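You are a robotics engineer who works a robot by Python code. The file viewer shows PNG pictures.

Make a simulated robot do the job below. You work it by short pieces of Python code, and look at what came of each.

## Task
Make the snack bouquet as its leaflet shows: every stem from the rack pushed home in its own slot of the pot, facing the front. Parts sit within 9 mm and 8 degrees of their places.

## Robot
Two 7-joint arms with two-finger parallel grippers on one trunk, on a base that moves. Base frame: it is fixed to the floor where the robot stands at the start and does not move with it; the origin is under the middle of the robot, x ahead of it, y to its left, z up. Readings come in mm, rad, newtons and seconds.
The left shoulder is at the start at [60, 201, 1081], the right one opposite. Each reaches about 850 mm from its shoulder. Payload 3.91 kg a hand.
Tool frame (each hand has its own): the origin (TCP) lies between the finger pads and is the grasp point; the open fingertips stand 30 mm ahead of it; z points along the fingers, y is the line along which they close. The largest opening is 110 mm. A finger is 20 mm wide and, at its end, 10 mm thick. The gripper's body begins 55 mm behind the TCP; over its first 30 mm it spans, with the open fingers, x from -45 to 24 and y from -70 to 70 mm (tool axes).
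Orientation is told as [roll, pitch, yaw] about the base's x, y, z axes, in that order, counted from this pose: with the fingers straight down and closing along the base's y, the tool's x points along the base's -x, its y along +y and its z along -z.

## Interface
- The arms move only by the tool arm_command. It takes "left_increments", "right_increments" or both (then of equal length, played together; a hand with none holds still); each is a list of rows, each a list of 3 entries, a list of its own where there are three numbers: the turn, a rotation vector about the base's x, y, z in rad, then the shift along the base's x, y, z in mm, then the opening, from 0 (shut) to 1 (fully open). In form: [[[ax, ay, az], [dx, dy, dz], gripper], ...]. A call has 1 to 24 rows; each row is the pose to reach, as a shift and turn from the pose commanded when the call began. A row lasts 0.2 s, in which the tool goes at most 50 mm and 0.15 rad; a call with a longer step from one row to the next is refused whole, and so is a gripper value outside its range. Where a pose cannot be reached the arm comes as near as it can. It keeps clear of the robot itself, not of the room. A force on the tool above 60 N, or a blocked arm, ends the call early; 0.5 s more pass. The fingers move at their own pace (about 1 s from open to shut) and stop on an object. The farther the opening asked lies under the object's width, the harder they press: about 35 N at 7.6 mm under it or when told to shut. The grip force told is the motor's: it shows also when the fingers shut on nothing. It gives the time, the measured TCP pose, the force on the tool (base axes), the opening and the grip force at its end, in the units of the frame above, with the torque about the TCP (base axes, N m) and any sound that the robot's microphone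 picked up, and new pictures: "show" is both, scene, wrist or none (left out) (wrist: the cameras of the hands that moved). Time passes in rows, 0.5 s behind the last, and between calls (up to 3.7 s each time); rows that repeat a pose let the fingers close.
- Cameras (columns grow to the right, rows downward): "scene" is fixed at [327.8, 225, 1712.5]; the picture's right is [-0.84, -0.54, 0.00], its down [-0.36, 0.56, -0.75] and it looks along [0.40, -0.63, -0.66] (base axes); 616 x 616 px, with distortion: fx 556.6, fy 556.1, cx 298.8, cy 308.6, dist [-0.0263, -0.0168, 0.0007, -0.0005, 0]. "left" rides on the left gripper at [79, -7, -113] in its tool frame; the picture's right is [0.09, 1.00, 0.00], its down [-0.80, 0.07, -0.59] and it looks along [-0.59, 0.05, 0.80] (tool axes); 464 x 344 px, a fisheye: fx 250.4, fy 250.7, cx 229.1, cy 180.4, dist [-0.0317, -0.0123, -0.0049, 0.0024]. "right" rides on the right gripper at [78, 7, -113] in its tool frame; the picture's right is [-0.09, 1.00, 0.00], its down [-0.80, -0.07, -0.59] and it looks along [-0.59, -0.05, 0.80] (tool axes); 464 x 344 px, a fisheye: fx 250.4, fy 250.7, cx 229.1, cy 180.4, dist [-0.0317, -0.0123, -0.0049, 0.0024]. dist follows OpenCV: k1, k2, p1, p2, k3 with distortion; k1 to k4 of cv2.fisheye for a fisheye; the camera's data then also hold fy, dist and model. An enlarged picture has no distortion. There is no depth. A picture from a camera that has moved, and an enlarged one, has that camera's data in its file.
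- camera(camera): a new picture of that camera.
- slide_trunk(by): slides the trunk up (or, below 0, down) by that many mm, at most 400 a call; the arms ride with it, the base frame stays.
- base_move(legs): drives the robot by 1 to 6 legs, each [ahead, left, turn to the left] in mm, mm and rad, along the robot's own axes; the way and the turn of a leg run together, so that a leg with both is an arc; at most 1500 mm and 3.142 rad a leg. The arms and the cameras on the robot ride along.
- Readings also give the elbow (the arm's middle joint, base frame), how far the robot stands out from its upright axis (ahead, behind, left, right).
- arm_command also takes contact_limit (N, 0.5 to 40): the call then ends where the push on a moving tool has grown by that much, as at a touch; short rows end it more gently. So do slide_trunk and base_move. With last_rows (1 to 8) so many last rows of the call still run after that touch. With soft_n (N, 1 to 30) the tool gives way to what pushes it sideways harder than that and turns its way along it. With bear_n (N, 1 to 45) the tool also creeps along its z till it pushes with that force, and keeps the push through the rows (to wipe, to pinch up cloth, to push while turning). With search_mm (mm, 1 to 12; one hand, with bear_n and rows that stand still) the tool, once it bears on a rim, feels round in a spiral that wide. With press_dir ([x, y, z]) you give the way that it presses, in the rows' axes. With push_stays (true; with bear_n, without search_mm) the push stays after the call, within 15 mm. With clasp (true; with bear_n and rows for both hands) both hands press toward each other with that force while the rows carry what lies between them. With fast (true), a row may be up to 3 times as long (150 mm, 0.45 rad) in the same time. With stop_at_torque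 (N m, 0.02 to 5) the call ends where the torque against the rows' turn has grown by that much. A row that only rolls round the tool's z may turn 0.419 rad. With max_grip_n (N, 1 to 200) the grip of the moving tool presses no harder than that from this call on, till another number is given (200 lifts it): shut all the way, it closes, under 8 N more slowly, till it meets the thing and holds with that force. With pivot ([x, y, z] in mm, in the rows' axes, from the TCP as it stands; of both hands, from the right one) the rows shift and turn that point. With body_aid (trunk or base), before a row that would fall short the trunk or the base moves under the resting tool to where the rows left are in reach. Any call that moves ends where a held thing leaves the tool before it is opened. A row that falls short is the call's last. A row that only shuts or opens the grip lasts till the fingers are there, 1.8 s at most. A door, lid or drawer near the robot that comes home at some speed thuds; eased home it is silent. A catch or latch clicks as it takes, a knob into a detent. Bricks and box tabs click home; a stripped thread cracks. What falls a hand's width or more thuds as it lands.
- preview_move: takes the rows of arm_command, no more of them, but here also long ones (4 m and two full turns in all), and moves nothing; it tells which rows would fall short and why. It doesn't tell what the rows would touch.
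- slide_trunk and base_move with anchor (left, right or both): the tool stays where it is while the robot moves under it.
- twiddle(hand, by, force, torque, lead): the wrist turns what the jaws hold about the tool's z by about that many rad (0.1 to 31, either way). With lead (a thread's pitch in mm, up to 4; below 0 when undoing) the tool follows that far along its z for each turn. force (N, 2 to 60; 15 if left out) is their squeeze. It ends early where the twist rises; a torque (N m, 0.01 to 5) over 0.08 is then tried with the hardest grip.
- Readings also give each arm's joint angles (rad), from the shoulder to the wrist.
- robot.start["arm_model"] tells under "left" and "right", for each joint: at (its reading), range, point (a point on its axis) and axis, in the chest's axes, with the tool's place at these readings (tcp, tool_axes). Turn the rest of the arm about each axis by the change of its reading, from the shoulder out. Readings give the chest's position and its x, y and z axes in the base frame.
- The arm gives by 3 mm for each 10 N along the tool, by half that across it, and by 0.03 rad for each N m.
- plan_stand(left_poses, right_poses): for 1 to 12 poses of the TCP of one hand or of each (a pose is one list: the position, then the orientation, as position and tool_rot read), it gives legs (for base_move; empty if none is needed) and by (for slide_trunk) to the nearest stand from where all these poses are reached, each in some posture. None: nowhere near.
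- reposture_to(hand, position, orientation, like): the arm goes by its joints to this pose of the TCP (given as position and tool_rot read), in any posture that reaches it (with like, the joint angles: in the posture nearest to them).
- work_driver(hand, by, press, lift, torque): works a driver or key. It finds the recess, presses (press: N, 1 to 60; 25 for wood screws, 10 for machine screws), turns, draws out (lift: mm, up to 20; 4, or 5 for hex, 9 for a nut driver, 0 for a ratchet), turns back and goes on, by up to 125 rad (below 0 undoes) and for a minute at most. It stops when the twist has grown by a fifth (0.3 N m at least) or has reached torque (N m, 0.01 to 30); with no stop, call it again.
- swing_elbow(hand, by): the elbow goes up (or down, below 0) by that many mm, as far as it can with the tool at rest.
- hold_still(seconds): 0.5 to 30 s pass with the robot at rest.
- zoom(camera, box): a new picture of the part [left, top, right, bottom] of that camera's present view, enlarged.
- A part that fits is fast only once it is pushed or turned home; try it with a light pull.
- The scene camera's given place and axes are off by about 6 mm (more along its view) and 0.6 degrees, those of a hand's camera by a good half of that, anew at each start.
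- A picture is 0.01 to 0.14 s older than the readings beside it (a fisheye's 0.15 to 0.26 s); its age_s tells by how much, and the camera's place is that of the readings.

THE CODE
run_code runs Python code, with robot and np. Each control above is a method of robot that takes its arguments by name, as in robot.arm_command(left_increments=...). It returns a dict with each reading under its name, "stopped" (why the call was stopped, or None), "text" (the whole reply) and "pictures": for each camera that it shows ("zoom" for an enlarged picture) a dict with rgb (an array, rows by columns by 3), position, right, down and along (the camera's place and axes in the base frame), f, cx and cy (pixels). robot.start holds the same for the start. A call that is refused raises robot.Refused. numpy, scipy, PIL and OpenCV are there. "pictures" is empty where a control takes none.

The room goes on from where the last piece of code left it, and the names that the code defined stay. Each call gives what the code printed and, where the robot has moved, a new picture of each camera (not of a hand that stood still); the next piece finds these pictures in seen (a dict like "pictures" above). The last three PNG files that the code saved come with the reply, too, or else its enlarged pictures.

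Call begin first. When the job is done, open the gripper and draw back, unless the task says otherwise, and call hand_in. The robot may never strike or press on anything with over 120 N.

Request:
begin()

```text
The code runs in /workdir/runs/start0.
clock: 0.0
left_position: [377.3, -21.0, 1191.8]
left_tool_rot: [0.002, 0.002, 0.001]
left_force: [0.5, 0.0, 0.8]
left_ft_torque: [0.02, 0.03, 0.01]
left_width: 109.9
left_finger_force: 0.0
left_joint angles: [-0.78, 0.445, 0.007, 1.396, -0.248, 1.553, 0.824]
left_elbow: [164.3, 209.9, 1404.5]
right_position: [340.2, -388.6, 1165.9]
right_tool_rot: [0.002, -0.001, 0.0]
right_force: [0.4, -0.2, 0.3]
right_ft_torque: [0.02, -0.04, 0.0]
right_width: 110.0
right_finger_force: 0.1
right_joint angles: [0.297, -0.066, 0.03, 1.641, -0.337, 1.477, -0.25]
right_elbow: [38.1, -311.2, 1401.0]
trunk travel left (down, up): [-525.0, 65.0]
robot x, y, heading: [1.5, -0.3, 0.0]
stands out: [430.0, 287.0, 298.0, 459.0]
chest position: [1.5, -1.4, 1082.1]
chest axes: [[1.0, 0.0, -0.0012], [0.0, 1.0, 0.0008], [0.0012, -0.0008, 1.0]]
at 0 s; pictures: scene, right, left
```

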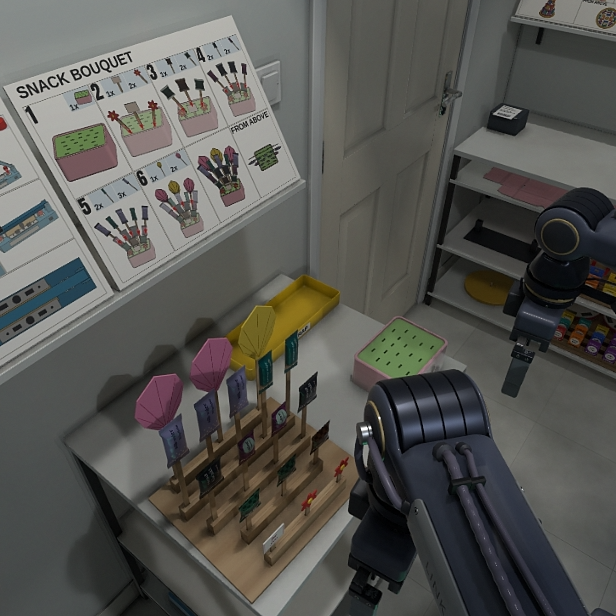

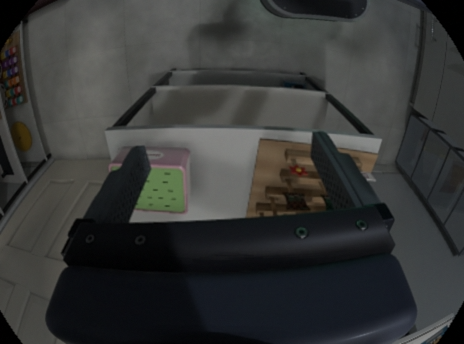

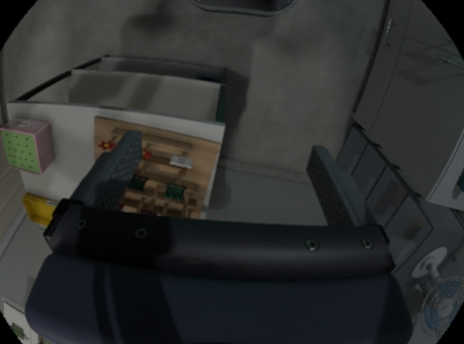

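```python
from PIL import Image
import numpy as np, cv2
print(robot.start.keys())
print(robot.start['arm_model'])
def save(p,name,scale=1):
    im=Image.fromarray(np.asarray(p['rgb']).astype(np.uint8))
    if scale!=1: im=im.resize((int(im.width*scale),int(im.height*scale)),Image.LANCZOS)
    im.save(name)
for k,v in robot.start['pictures'].items():
    print(k,{a:b for a,b in v.items() if a!='rgb'})
r=robot.zoom(camera='scene',box=[0,0,310,310])
print({a:b for a,b in r['pictures']['zoom'].items() if a!='rgb'}, r['pictures']['zoom']['rgb'].shape)
print(r['text'])
save(r['pictures']['zoom'],'leaf.png',1.5)
r=robot.zoom(camera='scene',box=[100,290,400,590])
save(r['pictures']['zoom'],'rack.png',1.5)
r=robot.zoom(camera='scene',box=[340,300,460,420])
save(r['pictures']['zoom'],'pot.png',1.5)
```

```text
dict_keys(['stopped', 'text', 'clock', 'left_position', 'left_tool_rot', 'left_force', 'left_ft_torque', 'left_width', 'left_finger_force', 'left_joint angles', 'left_elbow', 'right_position', 'right_tool_rot', 'right_force', 'right_ft_torque', 'right_width', 'right_finger_force', 'right_joint angles', 'right_elbow', 'trunk travel left (down, up)', 'robot x, y, heading', 'stands out', 'chest position', 'chest axes', 'pictures', 'arm_model'])
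{'left': {'at': [-0.77964, 0.44558, 0.00768, 1.39696, -0.24801, 1.55282, 0.82362], 'range': [[-2.25147, 2.25147], [-1.46608, 2.05949], [-2.56563, 2.56563], [0.03491, 2.6529], [-2.86234, 2.86234], [-2.00713, 2.00713], [-3.00197, 3.00197]], 'point': [[58.9, 147.0, -151.0], [58.7, 202.3, 0.1], [89.7, 204.9, 96.6], [161.9, 211.0, 321.9], [229.8, 137.8, 320.2], [374.0, -17.8, 316.7], [374.1, -17.9, 246.7]], 'axis': [[-0.0011, 0.3437, 0.9391], [0.7033, 0.6678, -0.2436], [-0.3053, -0.0256, -0.9519], [0.7083, 0.662, -0.245], [-0.6797, 0.7333, 0.0165], [0.7334, 0.6798, 0.0004], [-0.0013, 0.0008, 1.0]], 'slides': [False, False, False, False, False, False, False], 'tcp': [374.2, -18.0, 111.7], 'tool_axes': [[-1.0, -0.0004, -0.0013], [-0.0004, 1.0, -0.0008], [0.0013, -0.0008, -1.0]]}, 'right': {'at': [0.29601, -0.06702, 0.03002, 1.64096, -0.33632, 1.47707, -0.24958], 'range': [[-2.25147, 2.25147], [-1.46608, 2.05949], [-2.56563, 2.56563], [0.03491, 2.6529], [-2.86234, 2.86234], [-2.00713, 2.00713], [-3.00197, 3.00197]], 'point': [[58.9, -145.4, -150.8], [58.7, -200.5, 0.5], [52.1, -233.2, 96.2], [36.7, -309.7, 319.6], [133.0, -334.2, 310.4], [337.7, -386.4, 290.9], [337.8, -386.5, 220.9]], 'axis': [[0.0011, 0.3421, -0.9397], [0.2914, 0.8988, 0.3276], [-0.0651, -0.323, 0.9442], [0.2626, 0.9073, 0.3285], [0.9649, -0.246, -0.0919], [0.247, 0.969, -0.0002], [0.0015, -0.0006, -1.0]], 'slides': [False, False, False, False, False, False, False], 'tcp': [338.0, -386.5, 85.9], 'tool_axes': [[-1.0, 0.0, -0.0015], [0.0, 1.0, -0.0006], [0.0015, -0.0006, -1.0]]}}
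scene {'position': array([ 327.8,  225. , 1712.5]), 'right': array([-0.8427, -0.5384,  0.    ]), 'down': array([-0.3575,  0.5596, -0.7477]), 'along': array([ 0.4026, -0.6301, -0.664 ]), 'f': 556.6, 'cx': 298.8, 'cy': 308.6, 'fy': 556.1, 'dist': array([-0.0263, -0.0168,  0.0007, -0.0005,  0.    ]), 'model': 'radial', 'age_s': 0.029}
right {'position': array([ 262.8, -379.9, 1278.1]), 'right': array([ 0.0875,  0.9961, -0.0011]), 'down': array([ 0.8014, -0.0698,  0.594 ]), 'along': array([ 0.5917, -0.0529, -0.8045]), 'f': 250.4, 'cx': 229.1, 'cy': 180.4, 'fy': 250.7, 'dist': array([-0.0317, -0.0123, -0.0049,  0.0024]), 'model': 'fisheye', 'age_s': 0.212}
left {'position': array([ 300.6,  -27.2, 1304.2]), 'right': array([-0.0898,  0.996 ,  0.0012]), 'down': array([0.8009, 0.0714, 0.5945]), 'along': array([ 0.592 ,  0.0544, -0.8041]), 'f': 250.4, 'cx': 229.1, 'cy': 180.4, 'fy': 250.7, 'dist': array([-0.0317, -0.0123, -0.0049,  0.0024]), 'model': 'fisheye', 'age_s': 0.24}
{'position': array([ 327.8,  225. , 1712.5]), 'right': array([-0.8427, -0.5384,  0.    ]), 'down': array([-0.3575,  0.5596, -0.7477]), 'along': array([ 0.4026, -0.6301, -0.664 ]), 'f': 1078.8, 'cx': 593.1, 'cy': 613.3, 'age_s': 0.029} (616, 616, 3)
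1.94 times; it has an f, cx and cy of its own
at 0 s; pictures: leaf.png, rack.png, pot.png
```

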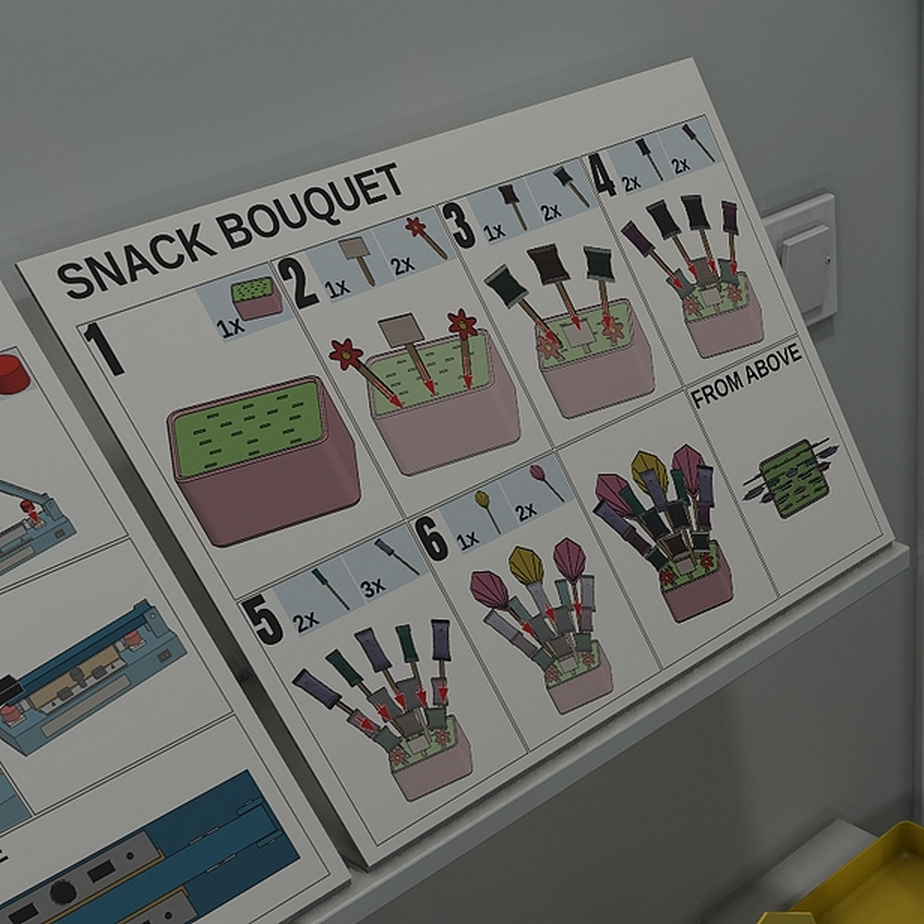

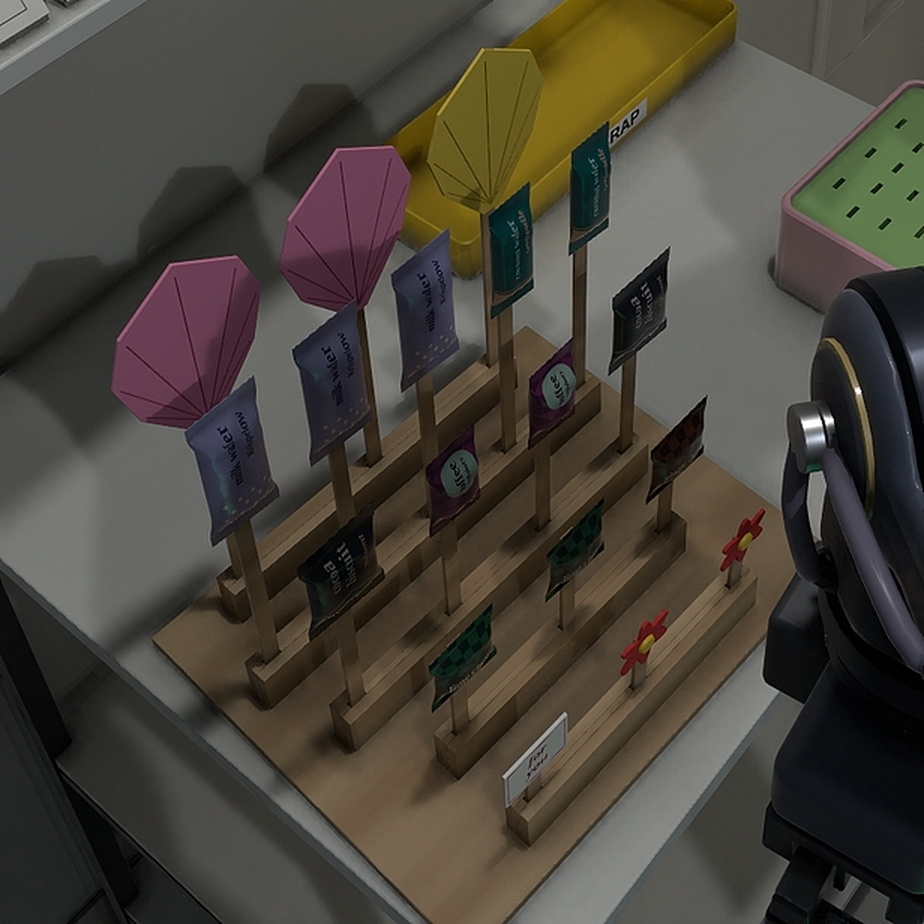

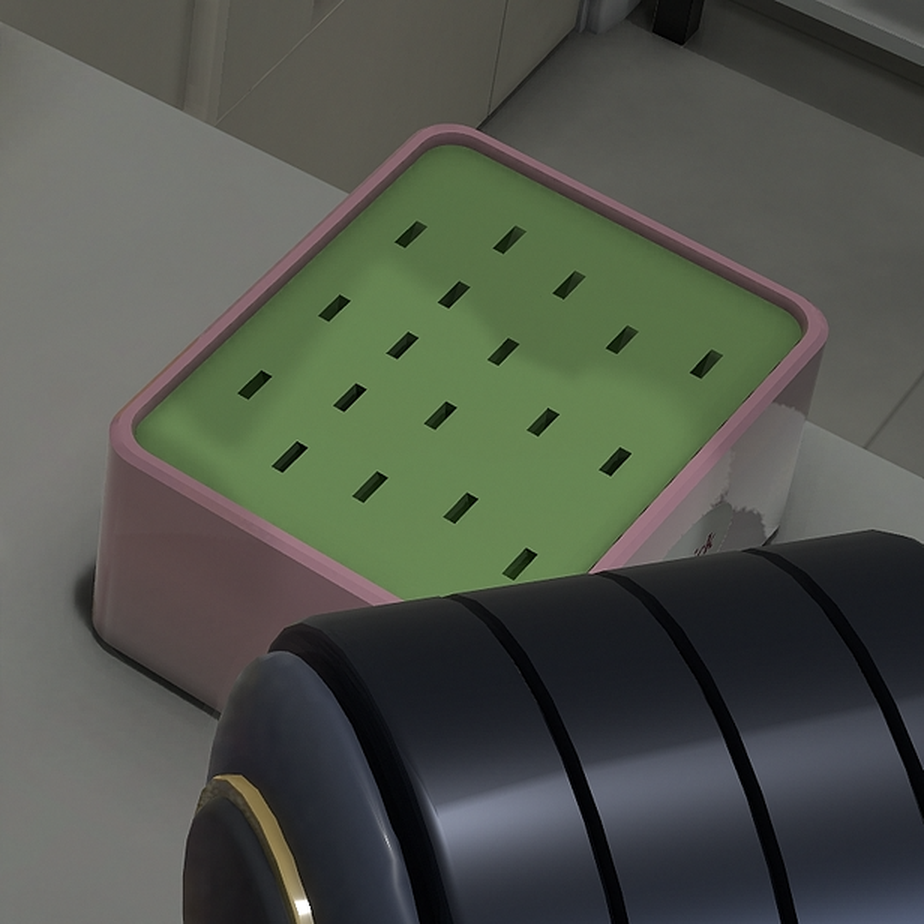

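```python
def zs(box,name,cam='scene',scale=1.5):
    r=robot.zoom(camera=cam,box=box); p=r['pictures']['zoom']; save(p,name,scale); return p
zs([85,65,185,165],'a.png')
zs([140,50,240,150],'b.png')
zs([175,30,275,130],'c.png')
```

```text
at 0 s; pictures: a.png, b.png, c.png
```

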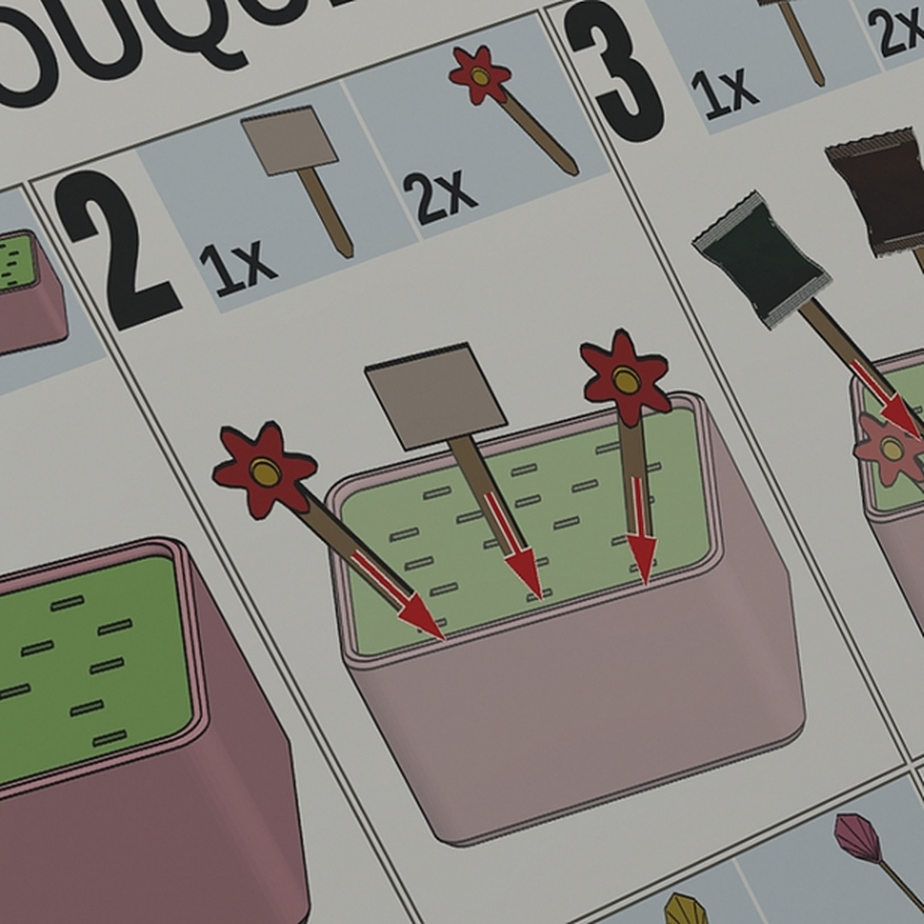

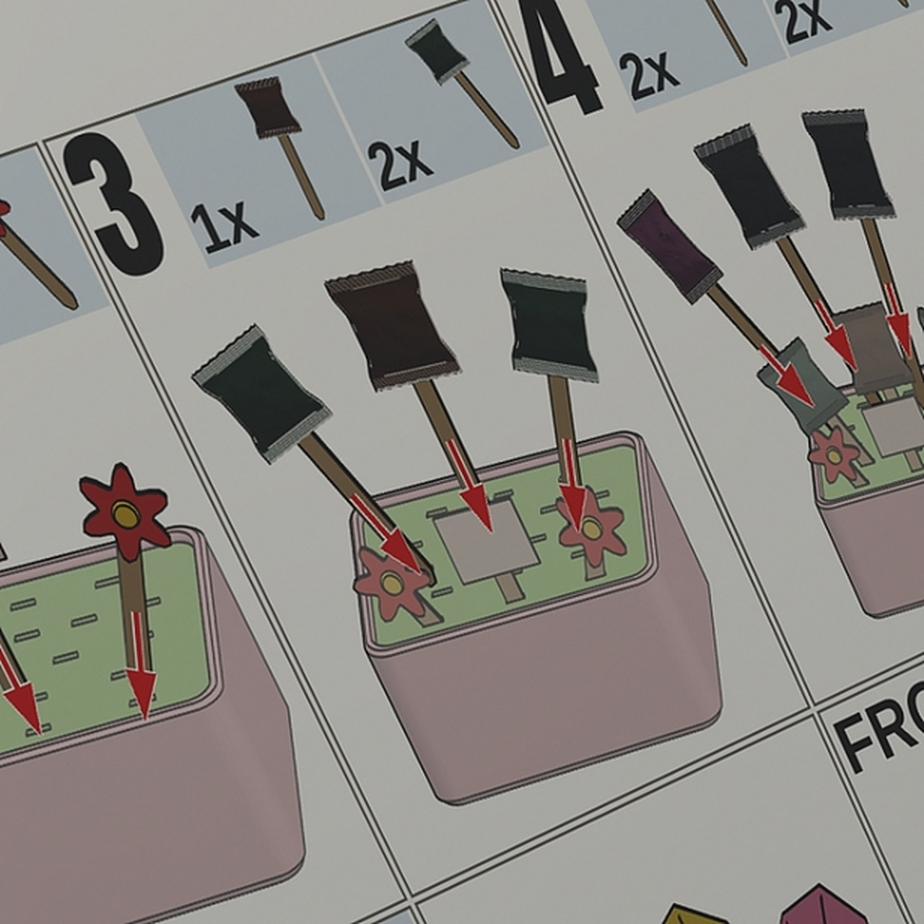

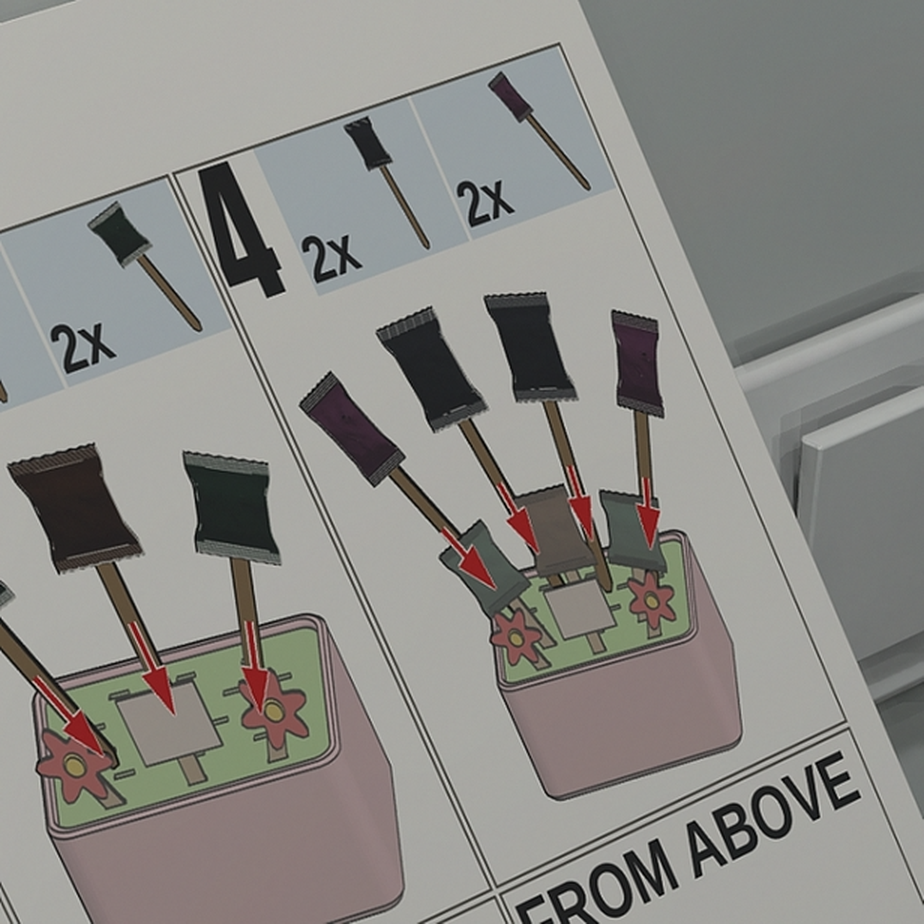

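```python
zs([75,172,175,272],'a.png')
zs([135,145,235,245],'b.png')
zs([190,110,290,210],'c.png')
```

```text
at 0 s; pictures: a.png, b.png, c.png
```

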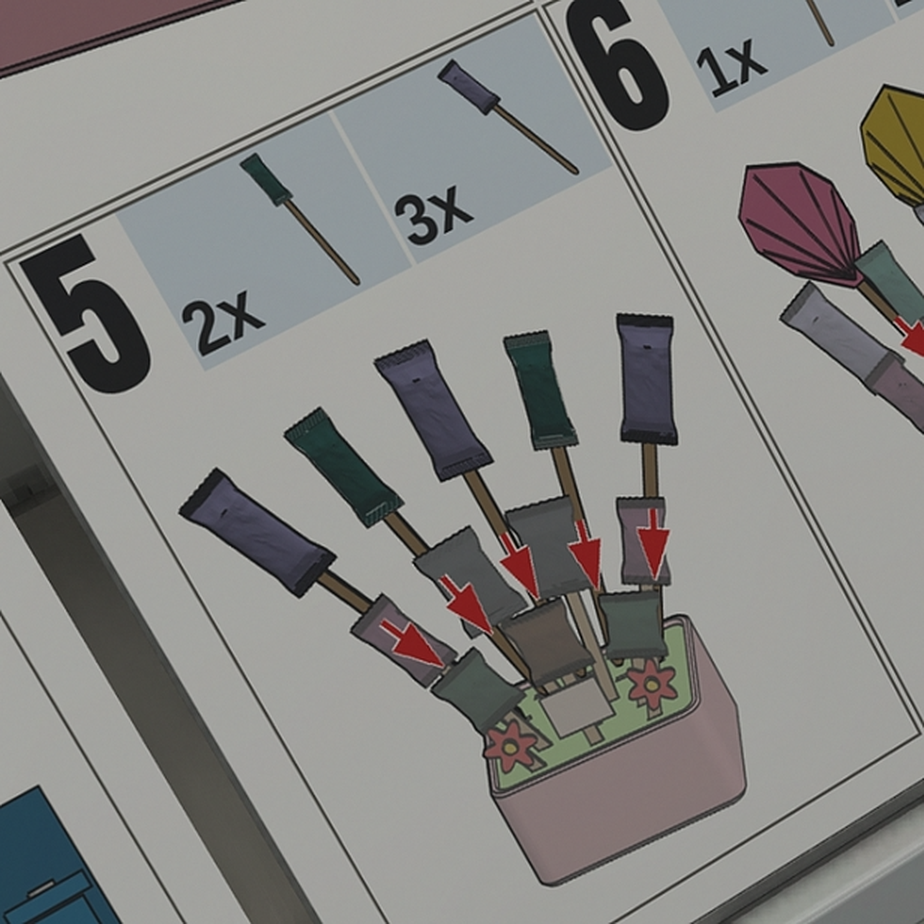

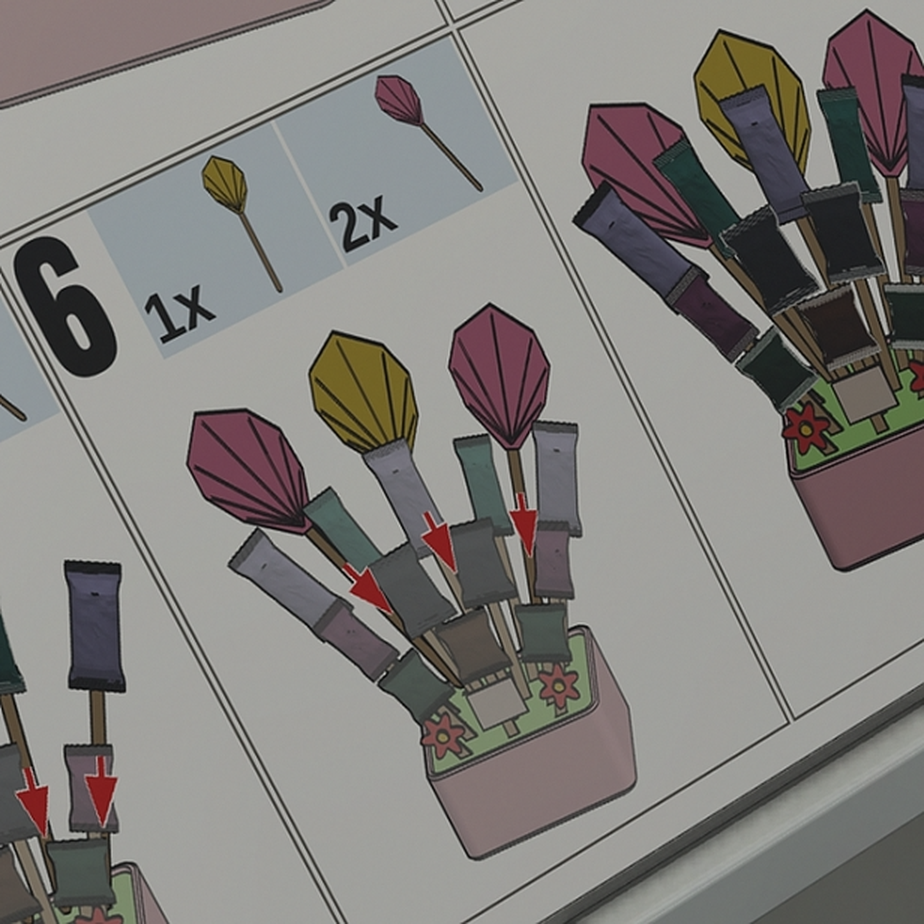

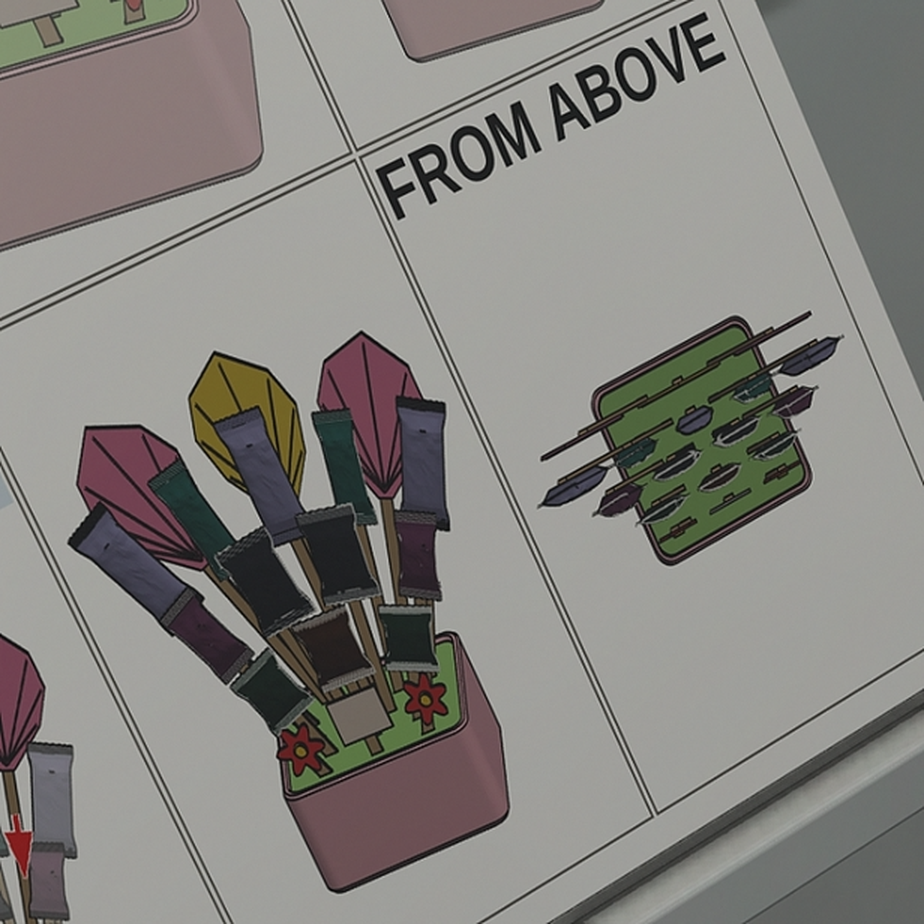

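```python
from scipy.spatial.transform import Rotation as Rot
R0=np.diag([-1.,1,-1])
def Rtool(rpy): return Rot.from_euler('xyz',rpy).as_matrix()@R0
def rpy_of(R): return Rot.from_matrix(R@R0.T).as_euler('xyz')
def camR(p): return np.stack([p['right'],p['down'],p['along']],1)
def ray(p,uv):
    uv=np.array(uv,float).reshape(-1,1,2)
    K=np.array([[p['f'],0,p['cx']],[0,p.get('fy',p['f']),p['cy']],[0,0,1]])
    if p.get('model')=='fisheye': n=cv2.fisheye.undistortPoints(uv,K,np.array(p['dist']))
    elif p.get('model')=='radial': n=cv2.undistortPoints(uv,K,np.array(p['dist']))
    else: n=cv2.undistortPoints(uv,K,None)
    n=n.reshape(-1,2); d=np.c_[n,np.ones(len(n))]@camR(p).T
    return d/np.linalg.norm(d,axis=1,keepdims=True)
def proj(p,X):
    X=np.array(X,float).reshape(-1,3); c=(X-p['position'])@camR(p)
    K=np.array([[p['f'],0,p['cx']],[0,p.get('fy',p['f']),p['cy']],[0,0,1]])
    if p.get('model')=='fisheye': return cv2.fisheye.projectPoints(c.reshape(-1,1,3),np.zeros(3),np.zeros(3),K,np.array(p['dist']))[0].reshape(-1,2)
    return cv2.projectPoints(c,np.zeros(3),np.zeros(3),K,np.array(p['dist']) if p.get('model')=='radial' else None)[0].reshape(-1,2)
def tri(obs):
    A=np.zeros((3,3));b=np.zeros(3);L=[]
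    for p,uv in obs:
        d=ray(p,uv)[0];M=np.eye(3)-np.outer(d,d);A+=M;b+=M@p['position'];L.append((M,p['position']))
    X=np.linalg.solve(A,b); return X,[round(float(np.linalg.norm(M@(X-o))),1) for M,o in L]
def onplane(p,uv,ax,val):
    d=ray(p,uv); t=(val-p['position'][ax])/d[:,ax]; return p['position']+d*t[:,None]
np.set_printoptions(precision=1,suppress=True,linewidth=160)
S=robot.start['pictures']
pr=zs([100,120,220,240],'a.png','right')
pr2=zs([240,120,380,260],'b.png','right')
pl=zs([90,100,230,240],'c.png','left')
print(pr['rgb'].shape,{a:b for a,b in pr.items() if a!='rgb'})
```

```text
(464, 464, 3) {'position': array([ 262.8, -379.9, 1278.1]), 'right': array([ 0.1,  1. , -0. ]), 'down': array([ 0.8, -0.1,  0.6]), 'along': array([ 0.6, -0.1, -0.8]), 'f': 840.0, 'cx': 494.3, 'cy': 233.4, 'age_s': 0.212}
at 0 s; pictures: a.png, b.png, c.png
```

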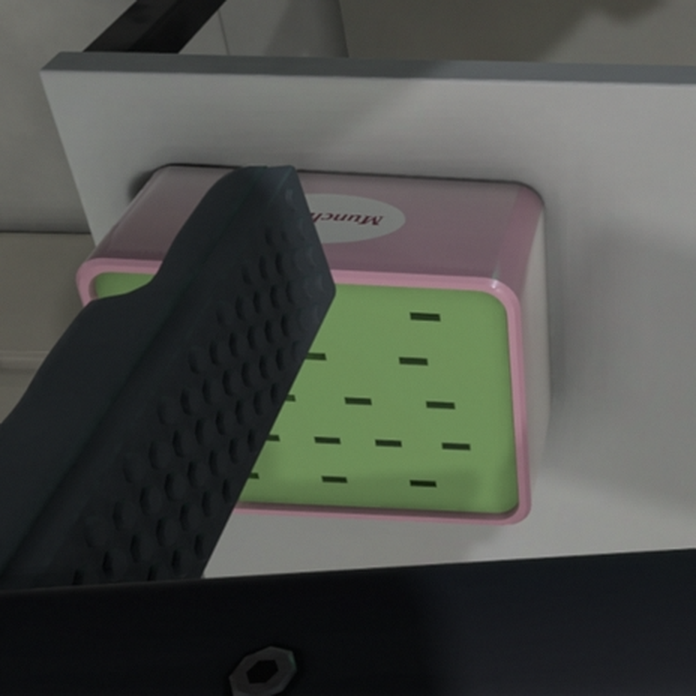

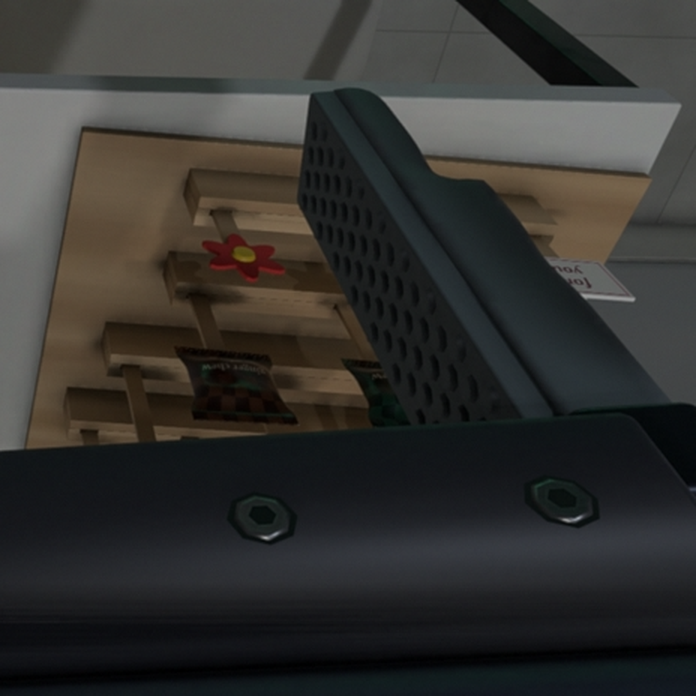

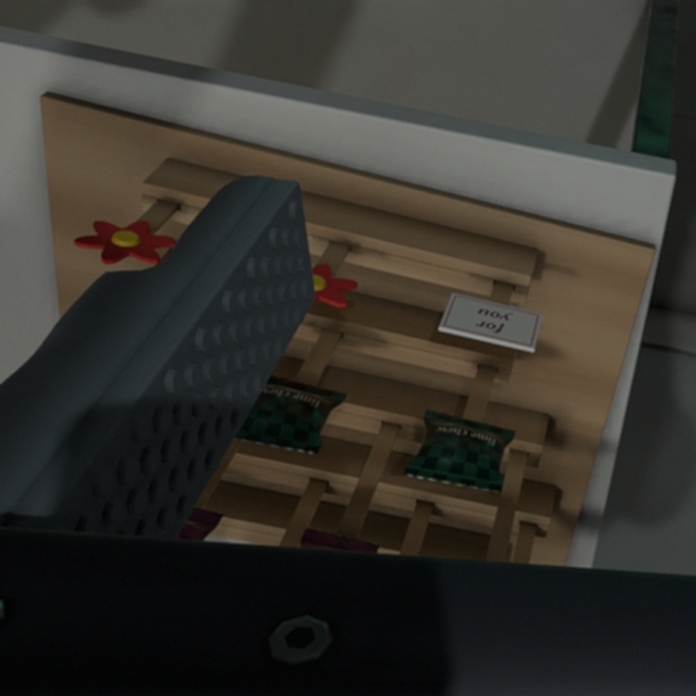

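```python
def z(box,cam='scene'): return robot.zoom(camera=cam,box=box)['pictures']['zoom']
ps_rack=z([100,290,400,590]); ps_pot=z([340,300,460,420])
u=lambda x,y,s=1.5:((x+0.5)/s-0.5,(y+0.5)/s-0.5)
print('flowerR',tri([(ps_rack,u(745,540)),(pr2,u(243,255)),(pl,u(125,239))]))
print('flowerM',tri([(ps_rack,u(647,644)),(pl,u(316,285))]))
print('slot front left',tri([(ps_pot,u(520,564)),(pr,u(425,317))]))
print('slot back left',tri([(ps_pot,u(255,385)),(pr,u(423,484))]))
print('board corner FR',tri([(pl,u(42,96)),(pr2,u(82,128))]))
print('board corner FL',tri([(pl,u(655,245)),(pr2,u(650,175))]))
print('table corner FL',tri([(pl,u(676,175)),(pr2,u(680,103))]))
```

```text
flowerR (array([ 550.3, -265.9,  871.1]), [2.7, 2.0, 1.3])
flowerM (array([ 566.1, -182.2,  871.2]), [0.3, 0.3])
slot front left (array([ 549.2, -537.7,  854.4]), [2.9, 2.9])
slot back left (array([ 640.3, -560.6,  853.4]), [2.2, 2.2])
board corner FR (array([ 516.7, -334.9,  788.5]), [1.2, 1.2])
board corner FL (array([571.8, -22.3, 790.6]), [1.2, 1.2])
table corner FL (array([533.5, -13.9, 781.7]), [1.4, 1.4])
at 0 s; pictures: 014_zoom.png, 015_zoom.png
```

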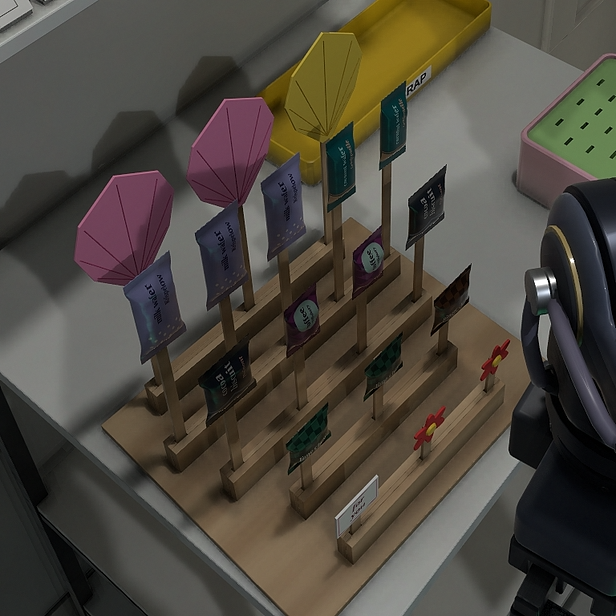

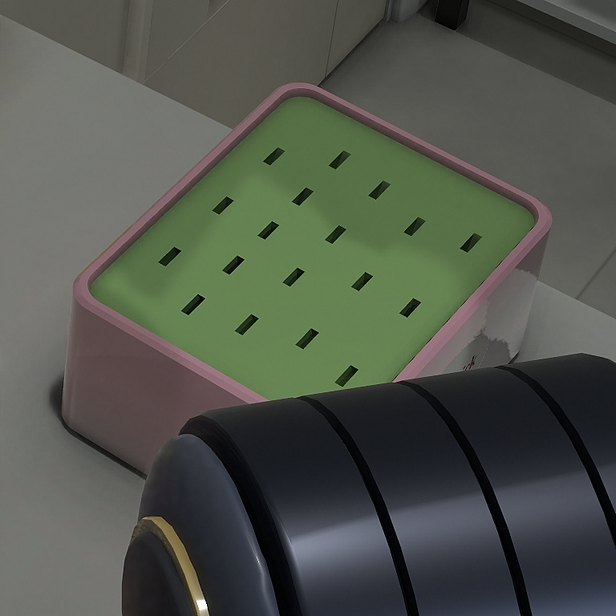

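```python
last=robot.start
def st():
    return last
def pose(h,r=None):
    r=r or last
    return np.array(r[h+'_position'],float),Rtool(r[h+'_tool_rot'])
grip={'left':1.0,'right':1.0}
def rows_to(h,pos=None,R=None,g=None,step=40,astep=0.12,n=None,hold=0):
    p0,Rc=pose(h)
    d=np.zeros(3) if pos is None else np.array(pos,float)-p0
    w=np.zeros(3) if R is None else Rot.from_matrix(R@Rc.T).as_rotvec()
    if g is None: g=grip[h]
    N=n or int(max(1,np.ceil(np.linalg.norm(d)/step),np.ceil(np.linalg.norm(w)/astep)))
    rows=[[(w*(i+1)/N).tolist(),(d*(i+1)/N).tolist(),float(g)] for i in range(N)]
    return rows+[rows[-1]]*hold
def cmd(h,rows,**k):
    global last
    r=robot.arm_command(**{h+'_increments':rows},**k); last=r; grip[h]=rows[-1][2]
    if r['stopped']: print('STOPPED:',r['stopped'])
    return r
def move(h,pos=None,R=None,g=None,step=40,astep=0.12,hold=0,**k):
    rows=rows_to(h,pos,R,g,step,astep,hold=hold)
    while len(rows)>24:
        r=cmd(h,rows[:24],**k)
        if r['stopped']: return r
        rows=rows_to(h,pos,R,g,step,astep,hold=hold)
    return cmd(h,rows,**k)
def prev(h,pos=None,R=None):
    rows=rows_to(h,pos,R,n=12)
    r=robot.preview_move(**{h+'_increments':rows}); return r['text']
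def show(h):
    print(h,'pos',np.array(last[h+'_position']),'rpy',np.round(np.degrees(last[h+'_tool_rot']),1),'F',last[h+'_force'],'w',last[h+'_width'],'gf',last[h+'_finger_force'],'q',last[h+'_joint angles'])
print('base front', tri([(S['right'],(362,14)),(S['left'],(285,10))]))
print(onplane(S['right'],[(320,19),(275,14)],2,250),onplane(S['left'],[(240,14),(280,14)],2,250))
print(prev('left',[300,330,1150]))
```

```text
base front (array([198.9, 191.3, 255.6]), [9.5, 9.5])
[[ 241.8   -9.4  250. ]
 [ 229.4 -197.9  250. ]] [[255.3  13.6 250. ]
 [230.4 173.5 250. ]]
every row is in reach
at 0 s; pictures: scene
```

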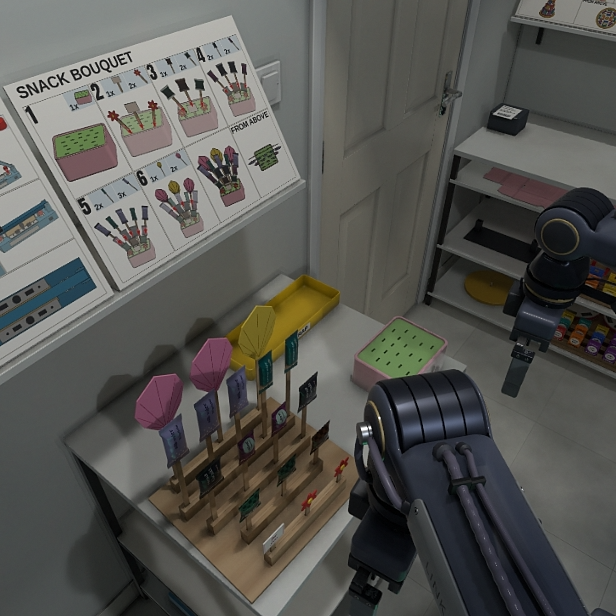

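```python
r=move('left',[320,300,1170]); show('left'); print(r['text'])
zs([60,270,420,630-14],'a.png')
zs([340,305,460,425],'b.png')
```

```text
left pos [ 320.2  301.1 1166.7] rpy [0.  0.1 0.1] F [0.2, 0.1, 0.5] w 109.9 gf 0.1 q [-0.372, -0.159, -0.297, 1.805, -0.394, 1.522, 0.106]
clock: 2.5
left_position: [320.2, 301.1, 1166.7]
left_tool_rot: [0.0, 0.002, 0.001]
left_force: [0.2, 0.1, 0.5]
left_ft_torque: [0.02, 0.01, -0.05]
left_width: 109.9
left_finger_force: 0.1
left_joint angles: [-0.372, -0.159, -0.297, 1.805, -0.394, 1.522, 0.106]
left_elbow: [5.6, 333.1, 1386.6]
right_position: [340.2, -388.2, 1164.7]
right_tool_rot: [0.002, 0.0, 0.0]
right_force: [-0.6, 0.2, -0.4]
right_ft_torque: [-0.05, -0.02, 0.02]
right_width: 110.0
right_finger_force: 0.1
right_joint angles: [0.297, -0.066, 0.03, 1.641, -0.335, 1.478, -0.25]
right_elbow: [38.7, -310.9, 1400.2]
left joints allow a turn about the tool's z of: [3.142, -2.967]
trunk travel left (down, up): [-525.0, 65.0]
robot x, y, heading: [1.5, -0.3, 0.0]
stands out: [386.0, 287.0, 399.0, 458.0]
chest position: [1.2, -0.3, 1079.8]
chest axes: [[1.0, 0.0, -0.0008], [0.0, 1.0, 0.0002], [0.0008, -0.0002, 1.0]]
at 2 s; pictures: scene, left, a.png, b.png
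```

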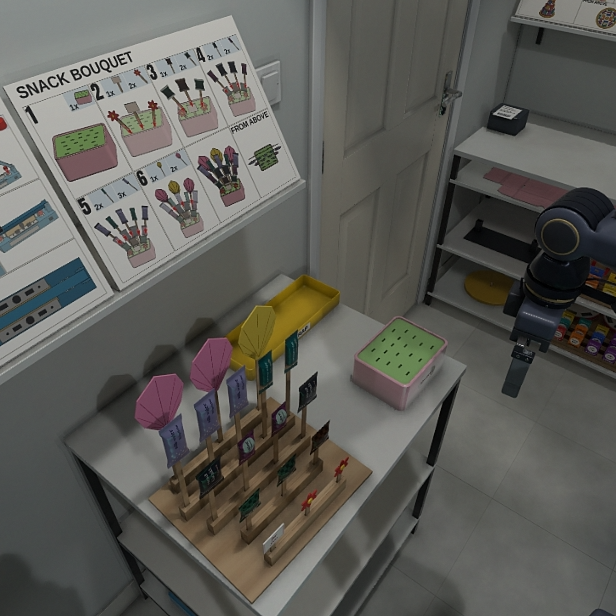

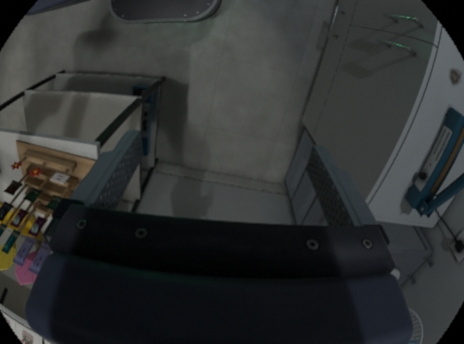

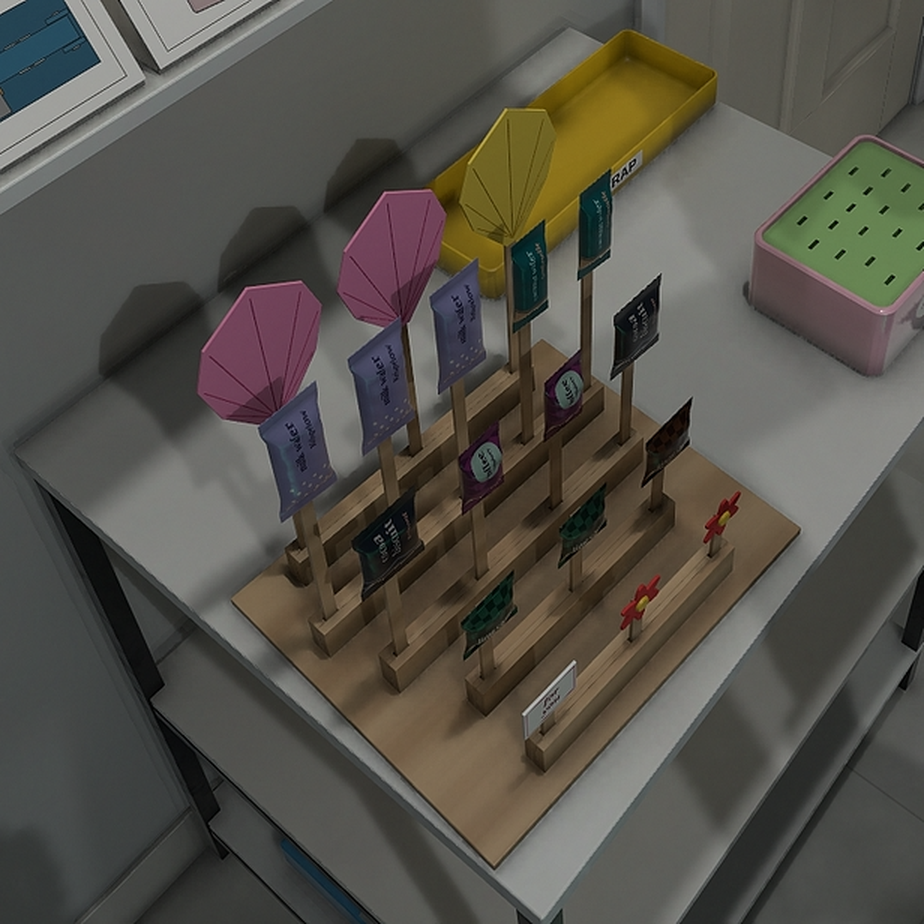

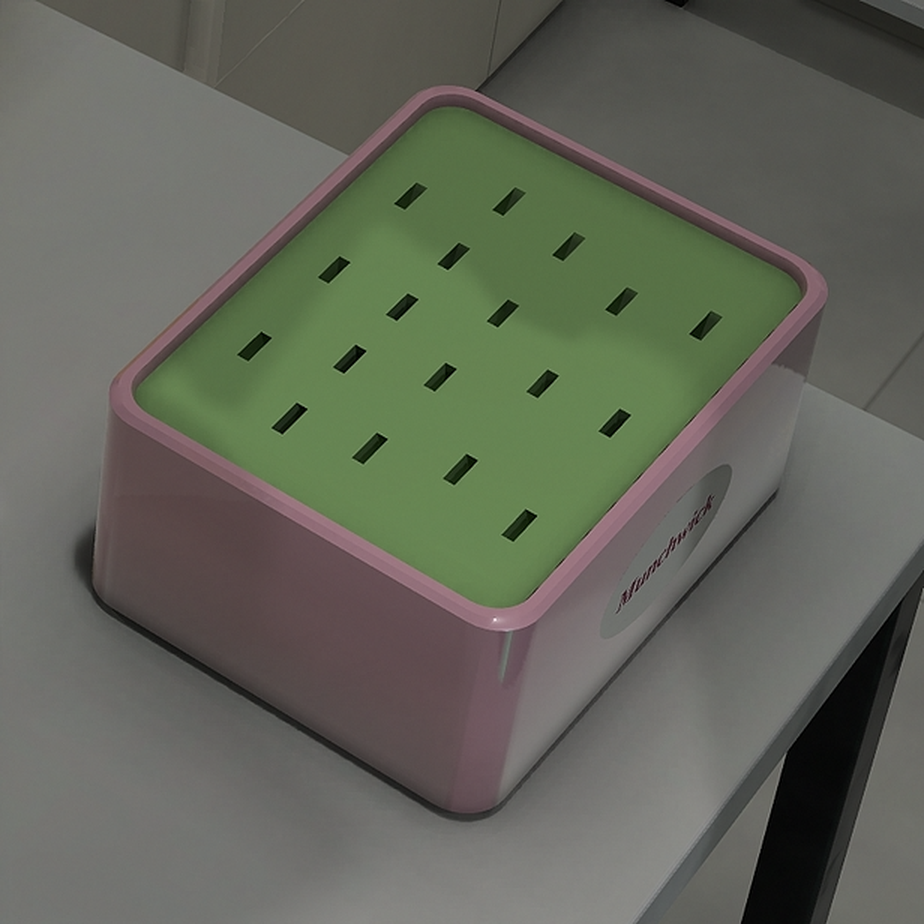

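```python
U=lambda L,s=1.5:[u(x,y,s) for x,y in L]
psi=np.radians(-10); nv=np.array([np.cos(psi),np.sin(psi),0]); tv=np.array([-np.sin(psi),np.cos(psi),0])
TF=np.stack([nv,tv,[0,0,1]],0)
print('stem base flowerR',tri([(ps_rack,u(733,586)),(pr2,u(221,211)),(pl,u(169,203))]))
bases={'card':(533,795),'fl1':(638,686),'fl2':(733,586),'g1':(461,729),'g2':(567,627),'br':(663,532),'k1':(356,706),'p1':(452,612),'p2':(543,526),'k2':(626,452),'v1':(270,659),'t1':(508,450),'f2':(374,464),'f3':(492,364)}
tops={'card':(535,742),'fl1':(655,612),'fl2':(752,510),'g1':(461,634),'g2':(576,523),'br':(681,420),'k1':(337,535),'p1':(450,447),'p2':(550,362),'k2':(642,272),'v1':(221,403),'t1':(510,198),'f2':(342,149),'f3':(485,49)}
for k in bases:
    B=onplane(ps_rack,[u(*bases[k])],2,815)[0]
    d=ray(ps_rack,[u(*tops[k])])[0]; o=ps_rack['position']
    t=((B-o)@nv)/(d@nv); T=o+t*d
    print(k,TF@B,TF@T)
sc=S['scene']
print('table corners',onplane(sc,[(66,437),(277,612),(466,371),(284,274)],2,782)@TF.T)
print('ledge',tri([(sc,(0,380)),(S['left'],(3,300))]))
```

```text
stem base flowerR (array([ 555.3, -265.7,  821.4]), [2.0, 1.7, 1.7])
card [596.4   1.2 815. ] [596.4  -2.6 868.5]
fl1 [596.4 -82.9 815. ] [596.4 -95.8 877.3]
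fl2 [ 597.  -167.5  815. ] [ 597.  -179.6  880.2]
g1 [651.5   1.9 815. ] [651.5  -5.6 905.8]
g2 [650.9 -82.1 815. ] [650.9 -91.7 910.7]
br [ 651.5 -167.   815. ] [ 651.5 -179.6  914.6]
k1 [704.3  32.3 815. ] [704.3  23.5 975.1]
p1 [706.9 -43.6 815. ] [706.9 -55.1 964.8]
p2 [ 708.  -120.7  815. ] [ 708.  -132.1  963.2]
k2 [ 706.9 -194.7  815. ] [ 706.9 -207.   976.1]
v1 [761.8  46.8 815. ] [ 761.8   37.7 1044.5]
t1 [ 763.  -145.3  815. ] [ 763.  -159.5 1034.3]
f2 [817.5 -80.9 815. ] [ 817.5  -92.1 1084.9]
f3 [ 819.1 -186.1  815. ] [ 819.1 -198.4 1085. ]
table corners [[1074.1  109.2  782. ]
 [ 532.7   57.9  782. ]
 [ 574.1 -591.5  782. ]
 [1117.8 -570.   782. ]]
ledge (array([ 439.3,   51.8, 1397.5]), [183.2, 183.2])
at 2 s; pictures: none, as the robot has not moved
```

```python
def W(n,t,z): return TF.T@np.array([n,t,z],float)
def Rg(lean=0,side=1,yaw=psi):
    # fingers down, closing along the row normal; lean>0: the top leans to +t (left)
    n_=np.array([np.cos(yaw),np.sin(yaw),0])
    return Rot.from_rotvec(-n_*np.radians(lean)).as_matrix()@Rtool([0,0,yaw+side*np.pi/2])
for side in (1,-1):
    P=[(W(817,24,1150),Rg(0,side)),(W(762,47,1100),Rg(0,side)),(W(596,-167,880),Rg(0,side)),(W(728,-620,1160),Rg(-18,side)),(W(705,-640,1110),Rg(-22,side)),(W(634,-430,900),Rg(20,side)),(W(634,-530,900),Rg(-20,side)),(W(705,-310,1110),Rg(22,side))]
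    r=robot.plan_stand(right_poses=[list(p)+list(rpy_of(R)) for p,R in P]); print(side,r['text'])
    r=robot.plan_stand(right_poses=[list(p)+list(rpy_of(R)) for p,R in P[3:]]); print(side,'pot',r['text'])
    r=robot.plan_stand(right_poses=[list(p)+list(rpy_of(R)) for p,R in P[:3]]); print(side,'rack',r['text'])
```

```text
1 legs: [[150.0, -375.0, 0.0], [0.0, 0.0, 1.047]]
by: 0.0
1 pot legs: [[150.0, -375.0, 0.0], [0.0, 0.0, 0.262]]
by: 0.0
1 rack legs: [[225.0, 0.0, 0.0], [0.0, 0.0, 0.524]]
by: 0.0
-1 legs: [[150.0, -375.0, 0.0], [0.0, 0.0, 1.047]]
by: 0.0
-1 pot legs: [[150.0, -375.0, 0.0], [0.0, 0.0, 0.262]]
by: 0.0
-1 rack legs: [[225.0, 0.0, 0.0], [0.0, 0.0, 0.524]]
by: 0.0
at 2 s; pictures: scene
```

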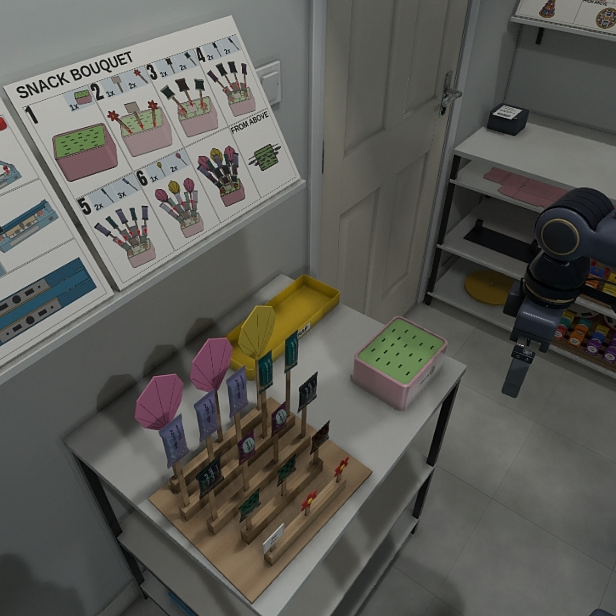

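```python
print(prev('right',[400,-400,1150],Rg(0,1)))
print(prev('right',[400,-400,1150],Rg(0,-1)))
r=move('right',[400,-400,1150],Rg(0,1),g=0.2,hold=2); show('right')
c=proj(S['scene'],[[400,-400,1230]])[0]; print(c)
pg=zs([int(c[0]-90),int(c[1]-90),int(c[0]+90),int(c[1]+90)],'a.png')
```

```text
every row is in reach
every row is in reach
right pos [ 399.8 -399.1 1151.5] rpy [ 0.1 -0.1 80. ] F [0.2, 0.2, -0.7] w 22.6 gf 0.1 q [0.297, 0.115, 0.04, 1.478, -0.344, 1.461, -1.63]
[504.3 297.6]
at 6 s; pictures: scene, right, a.png
```

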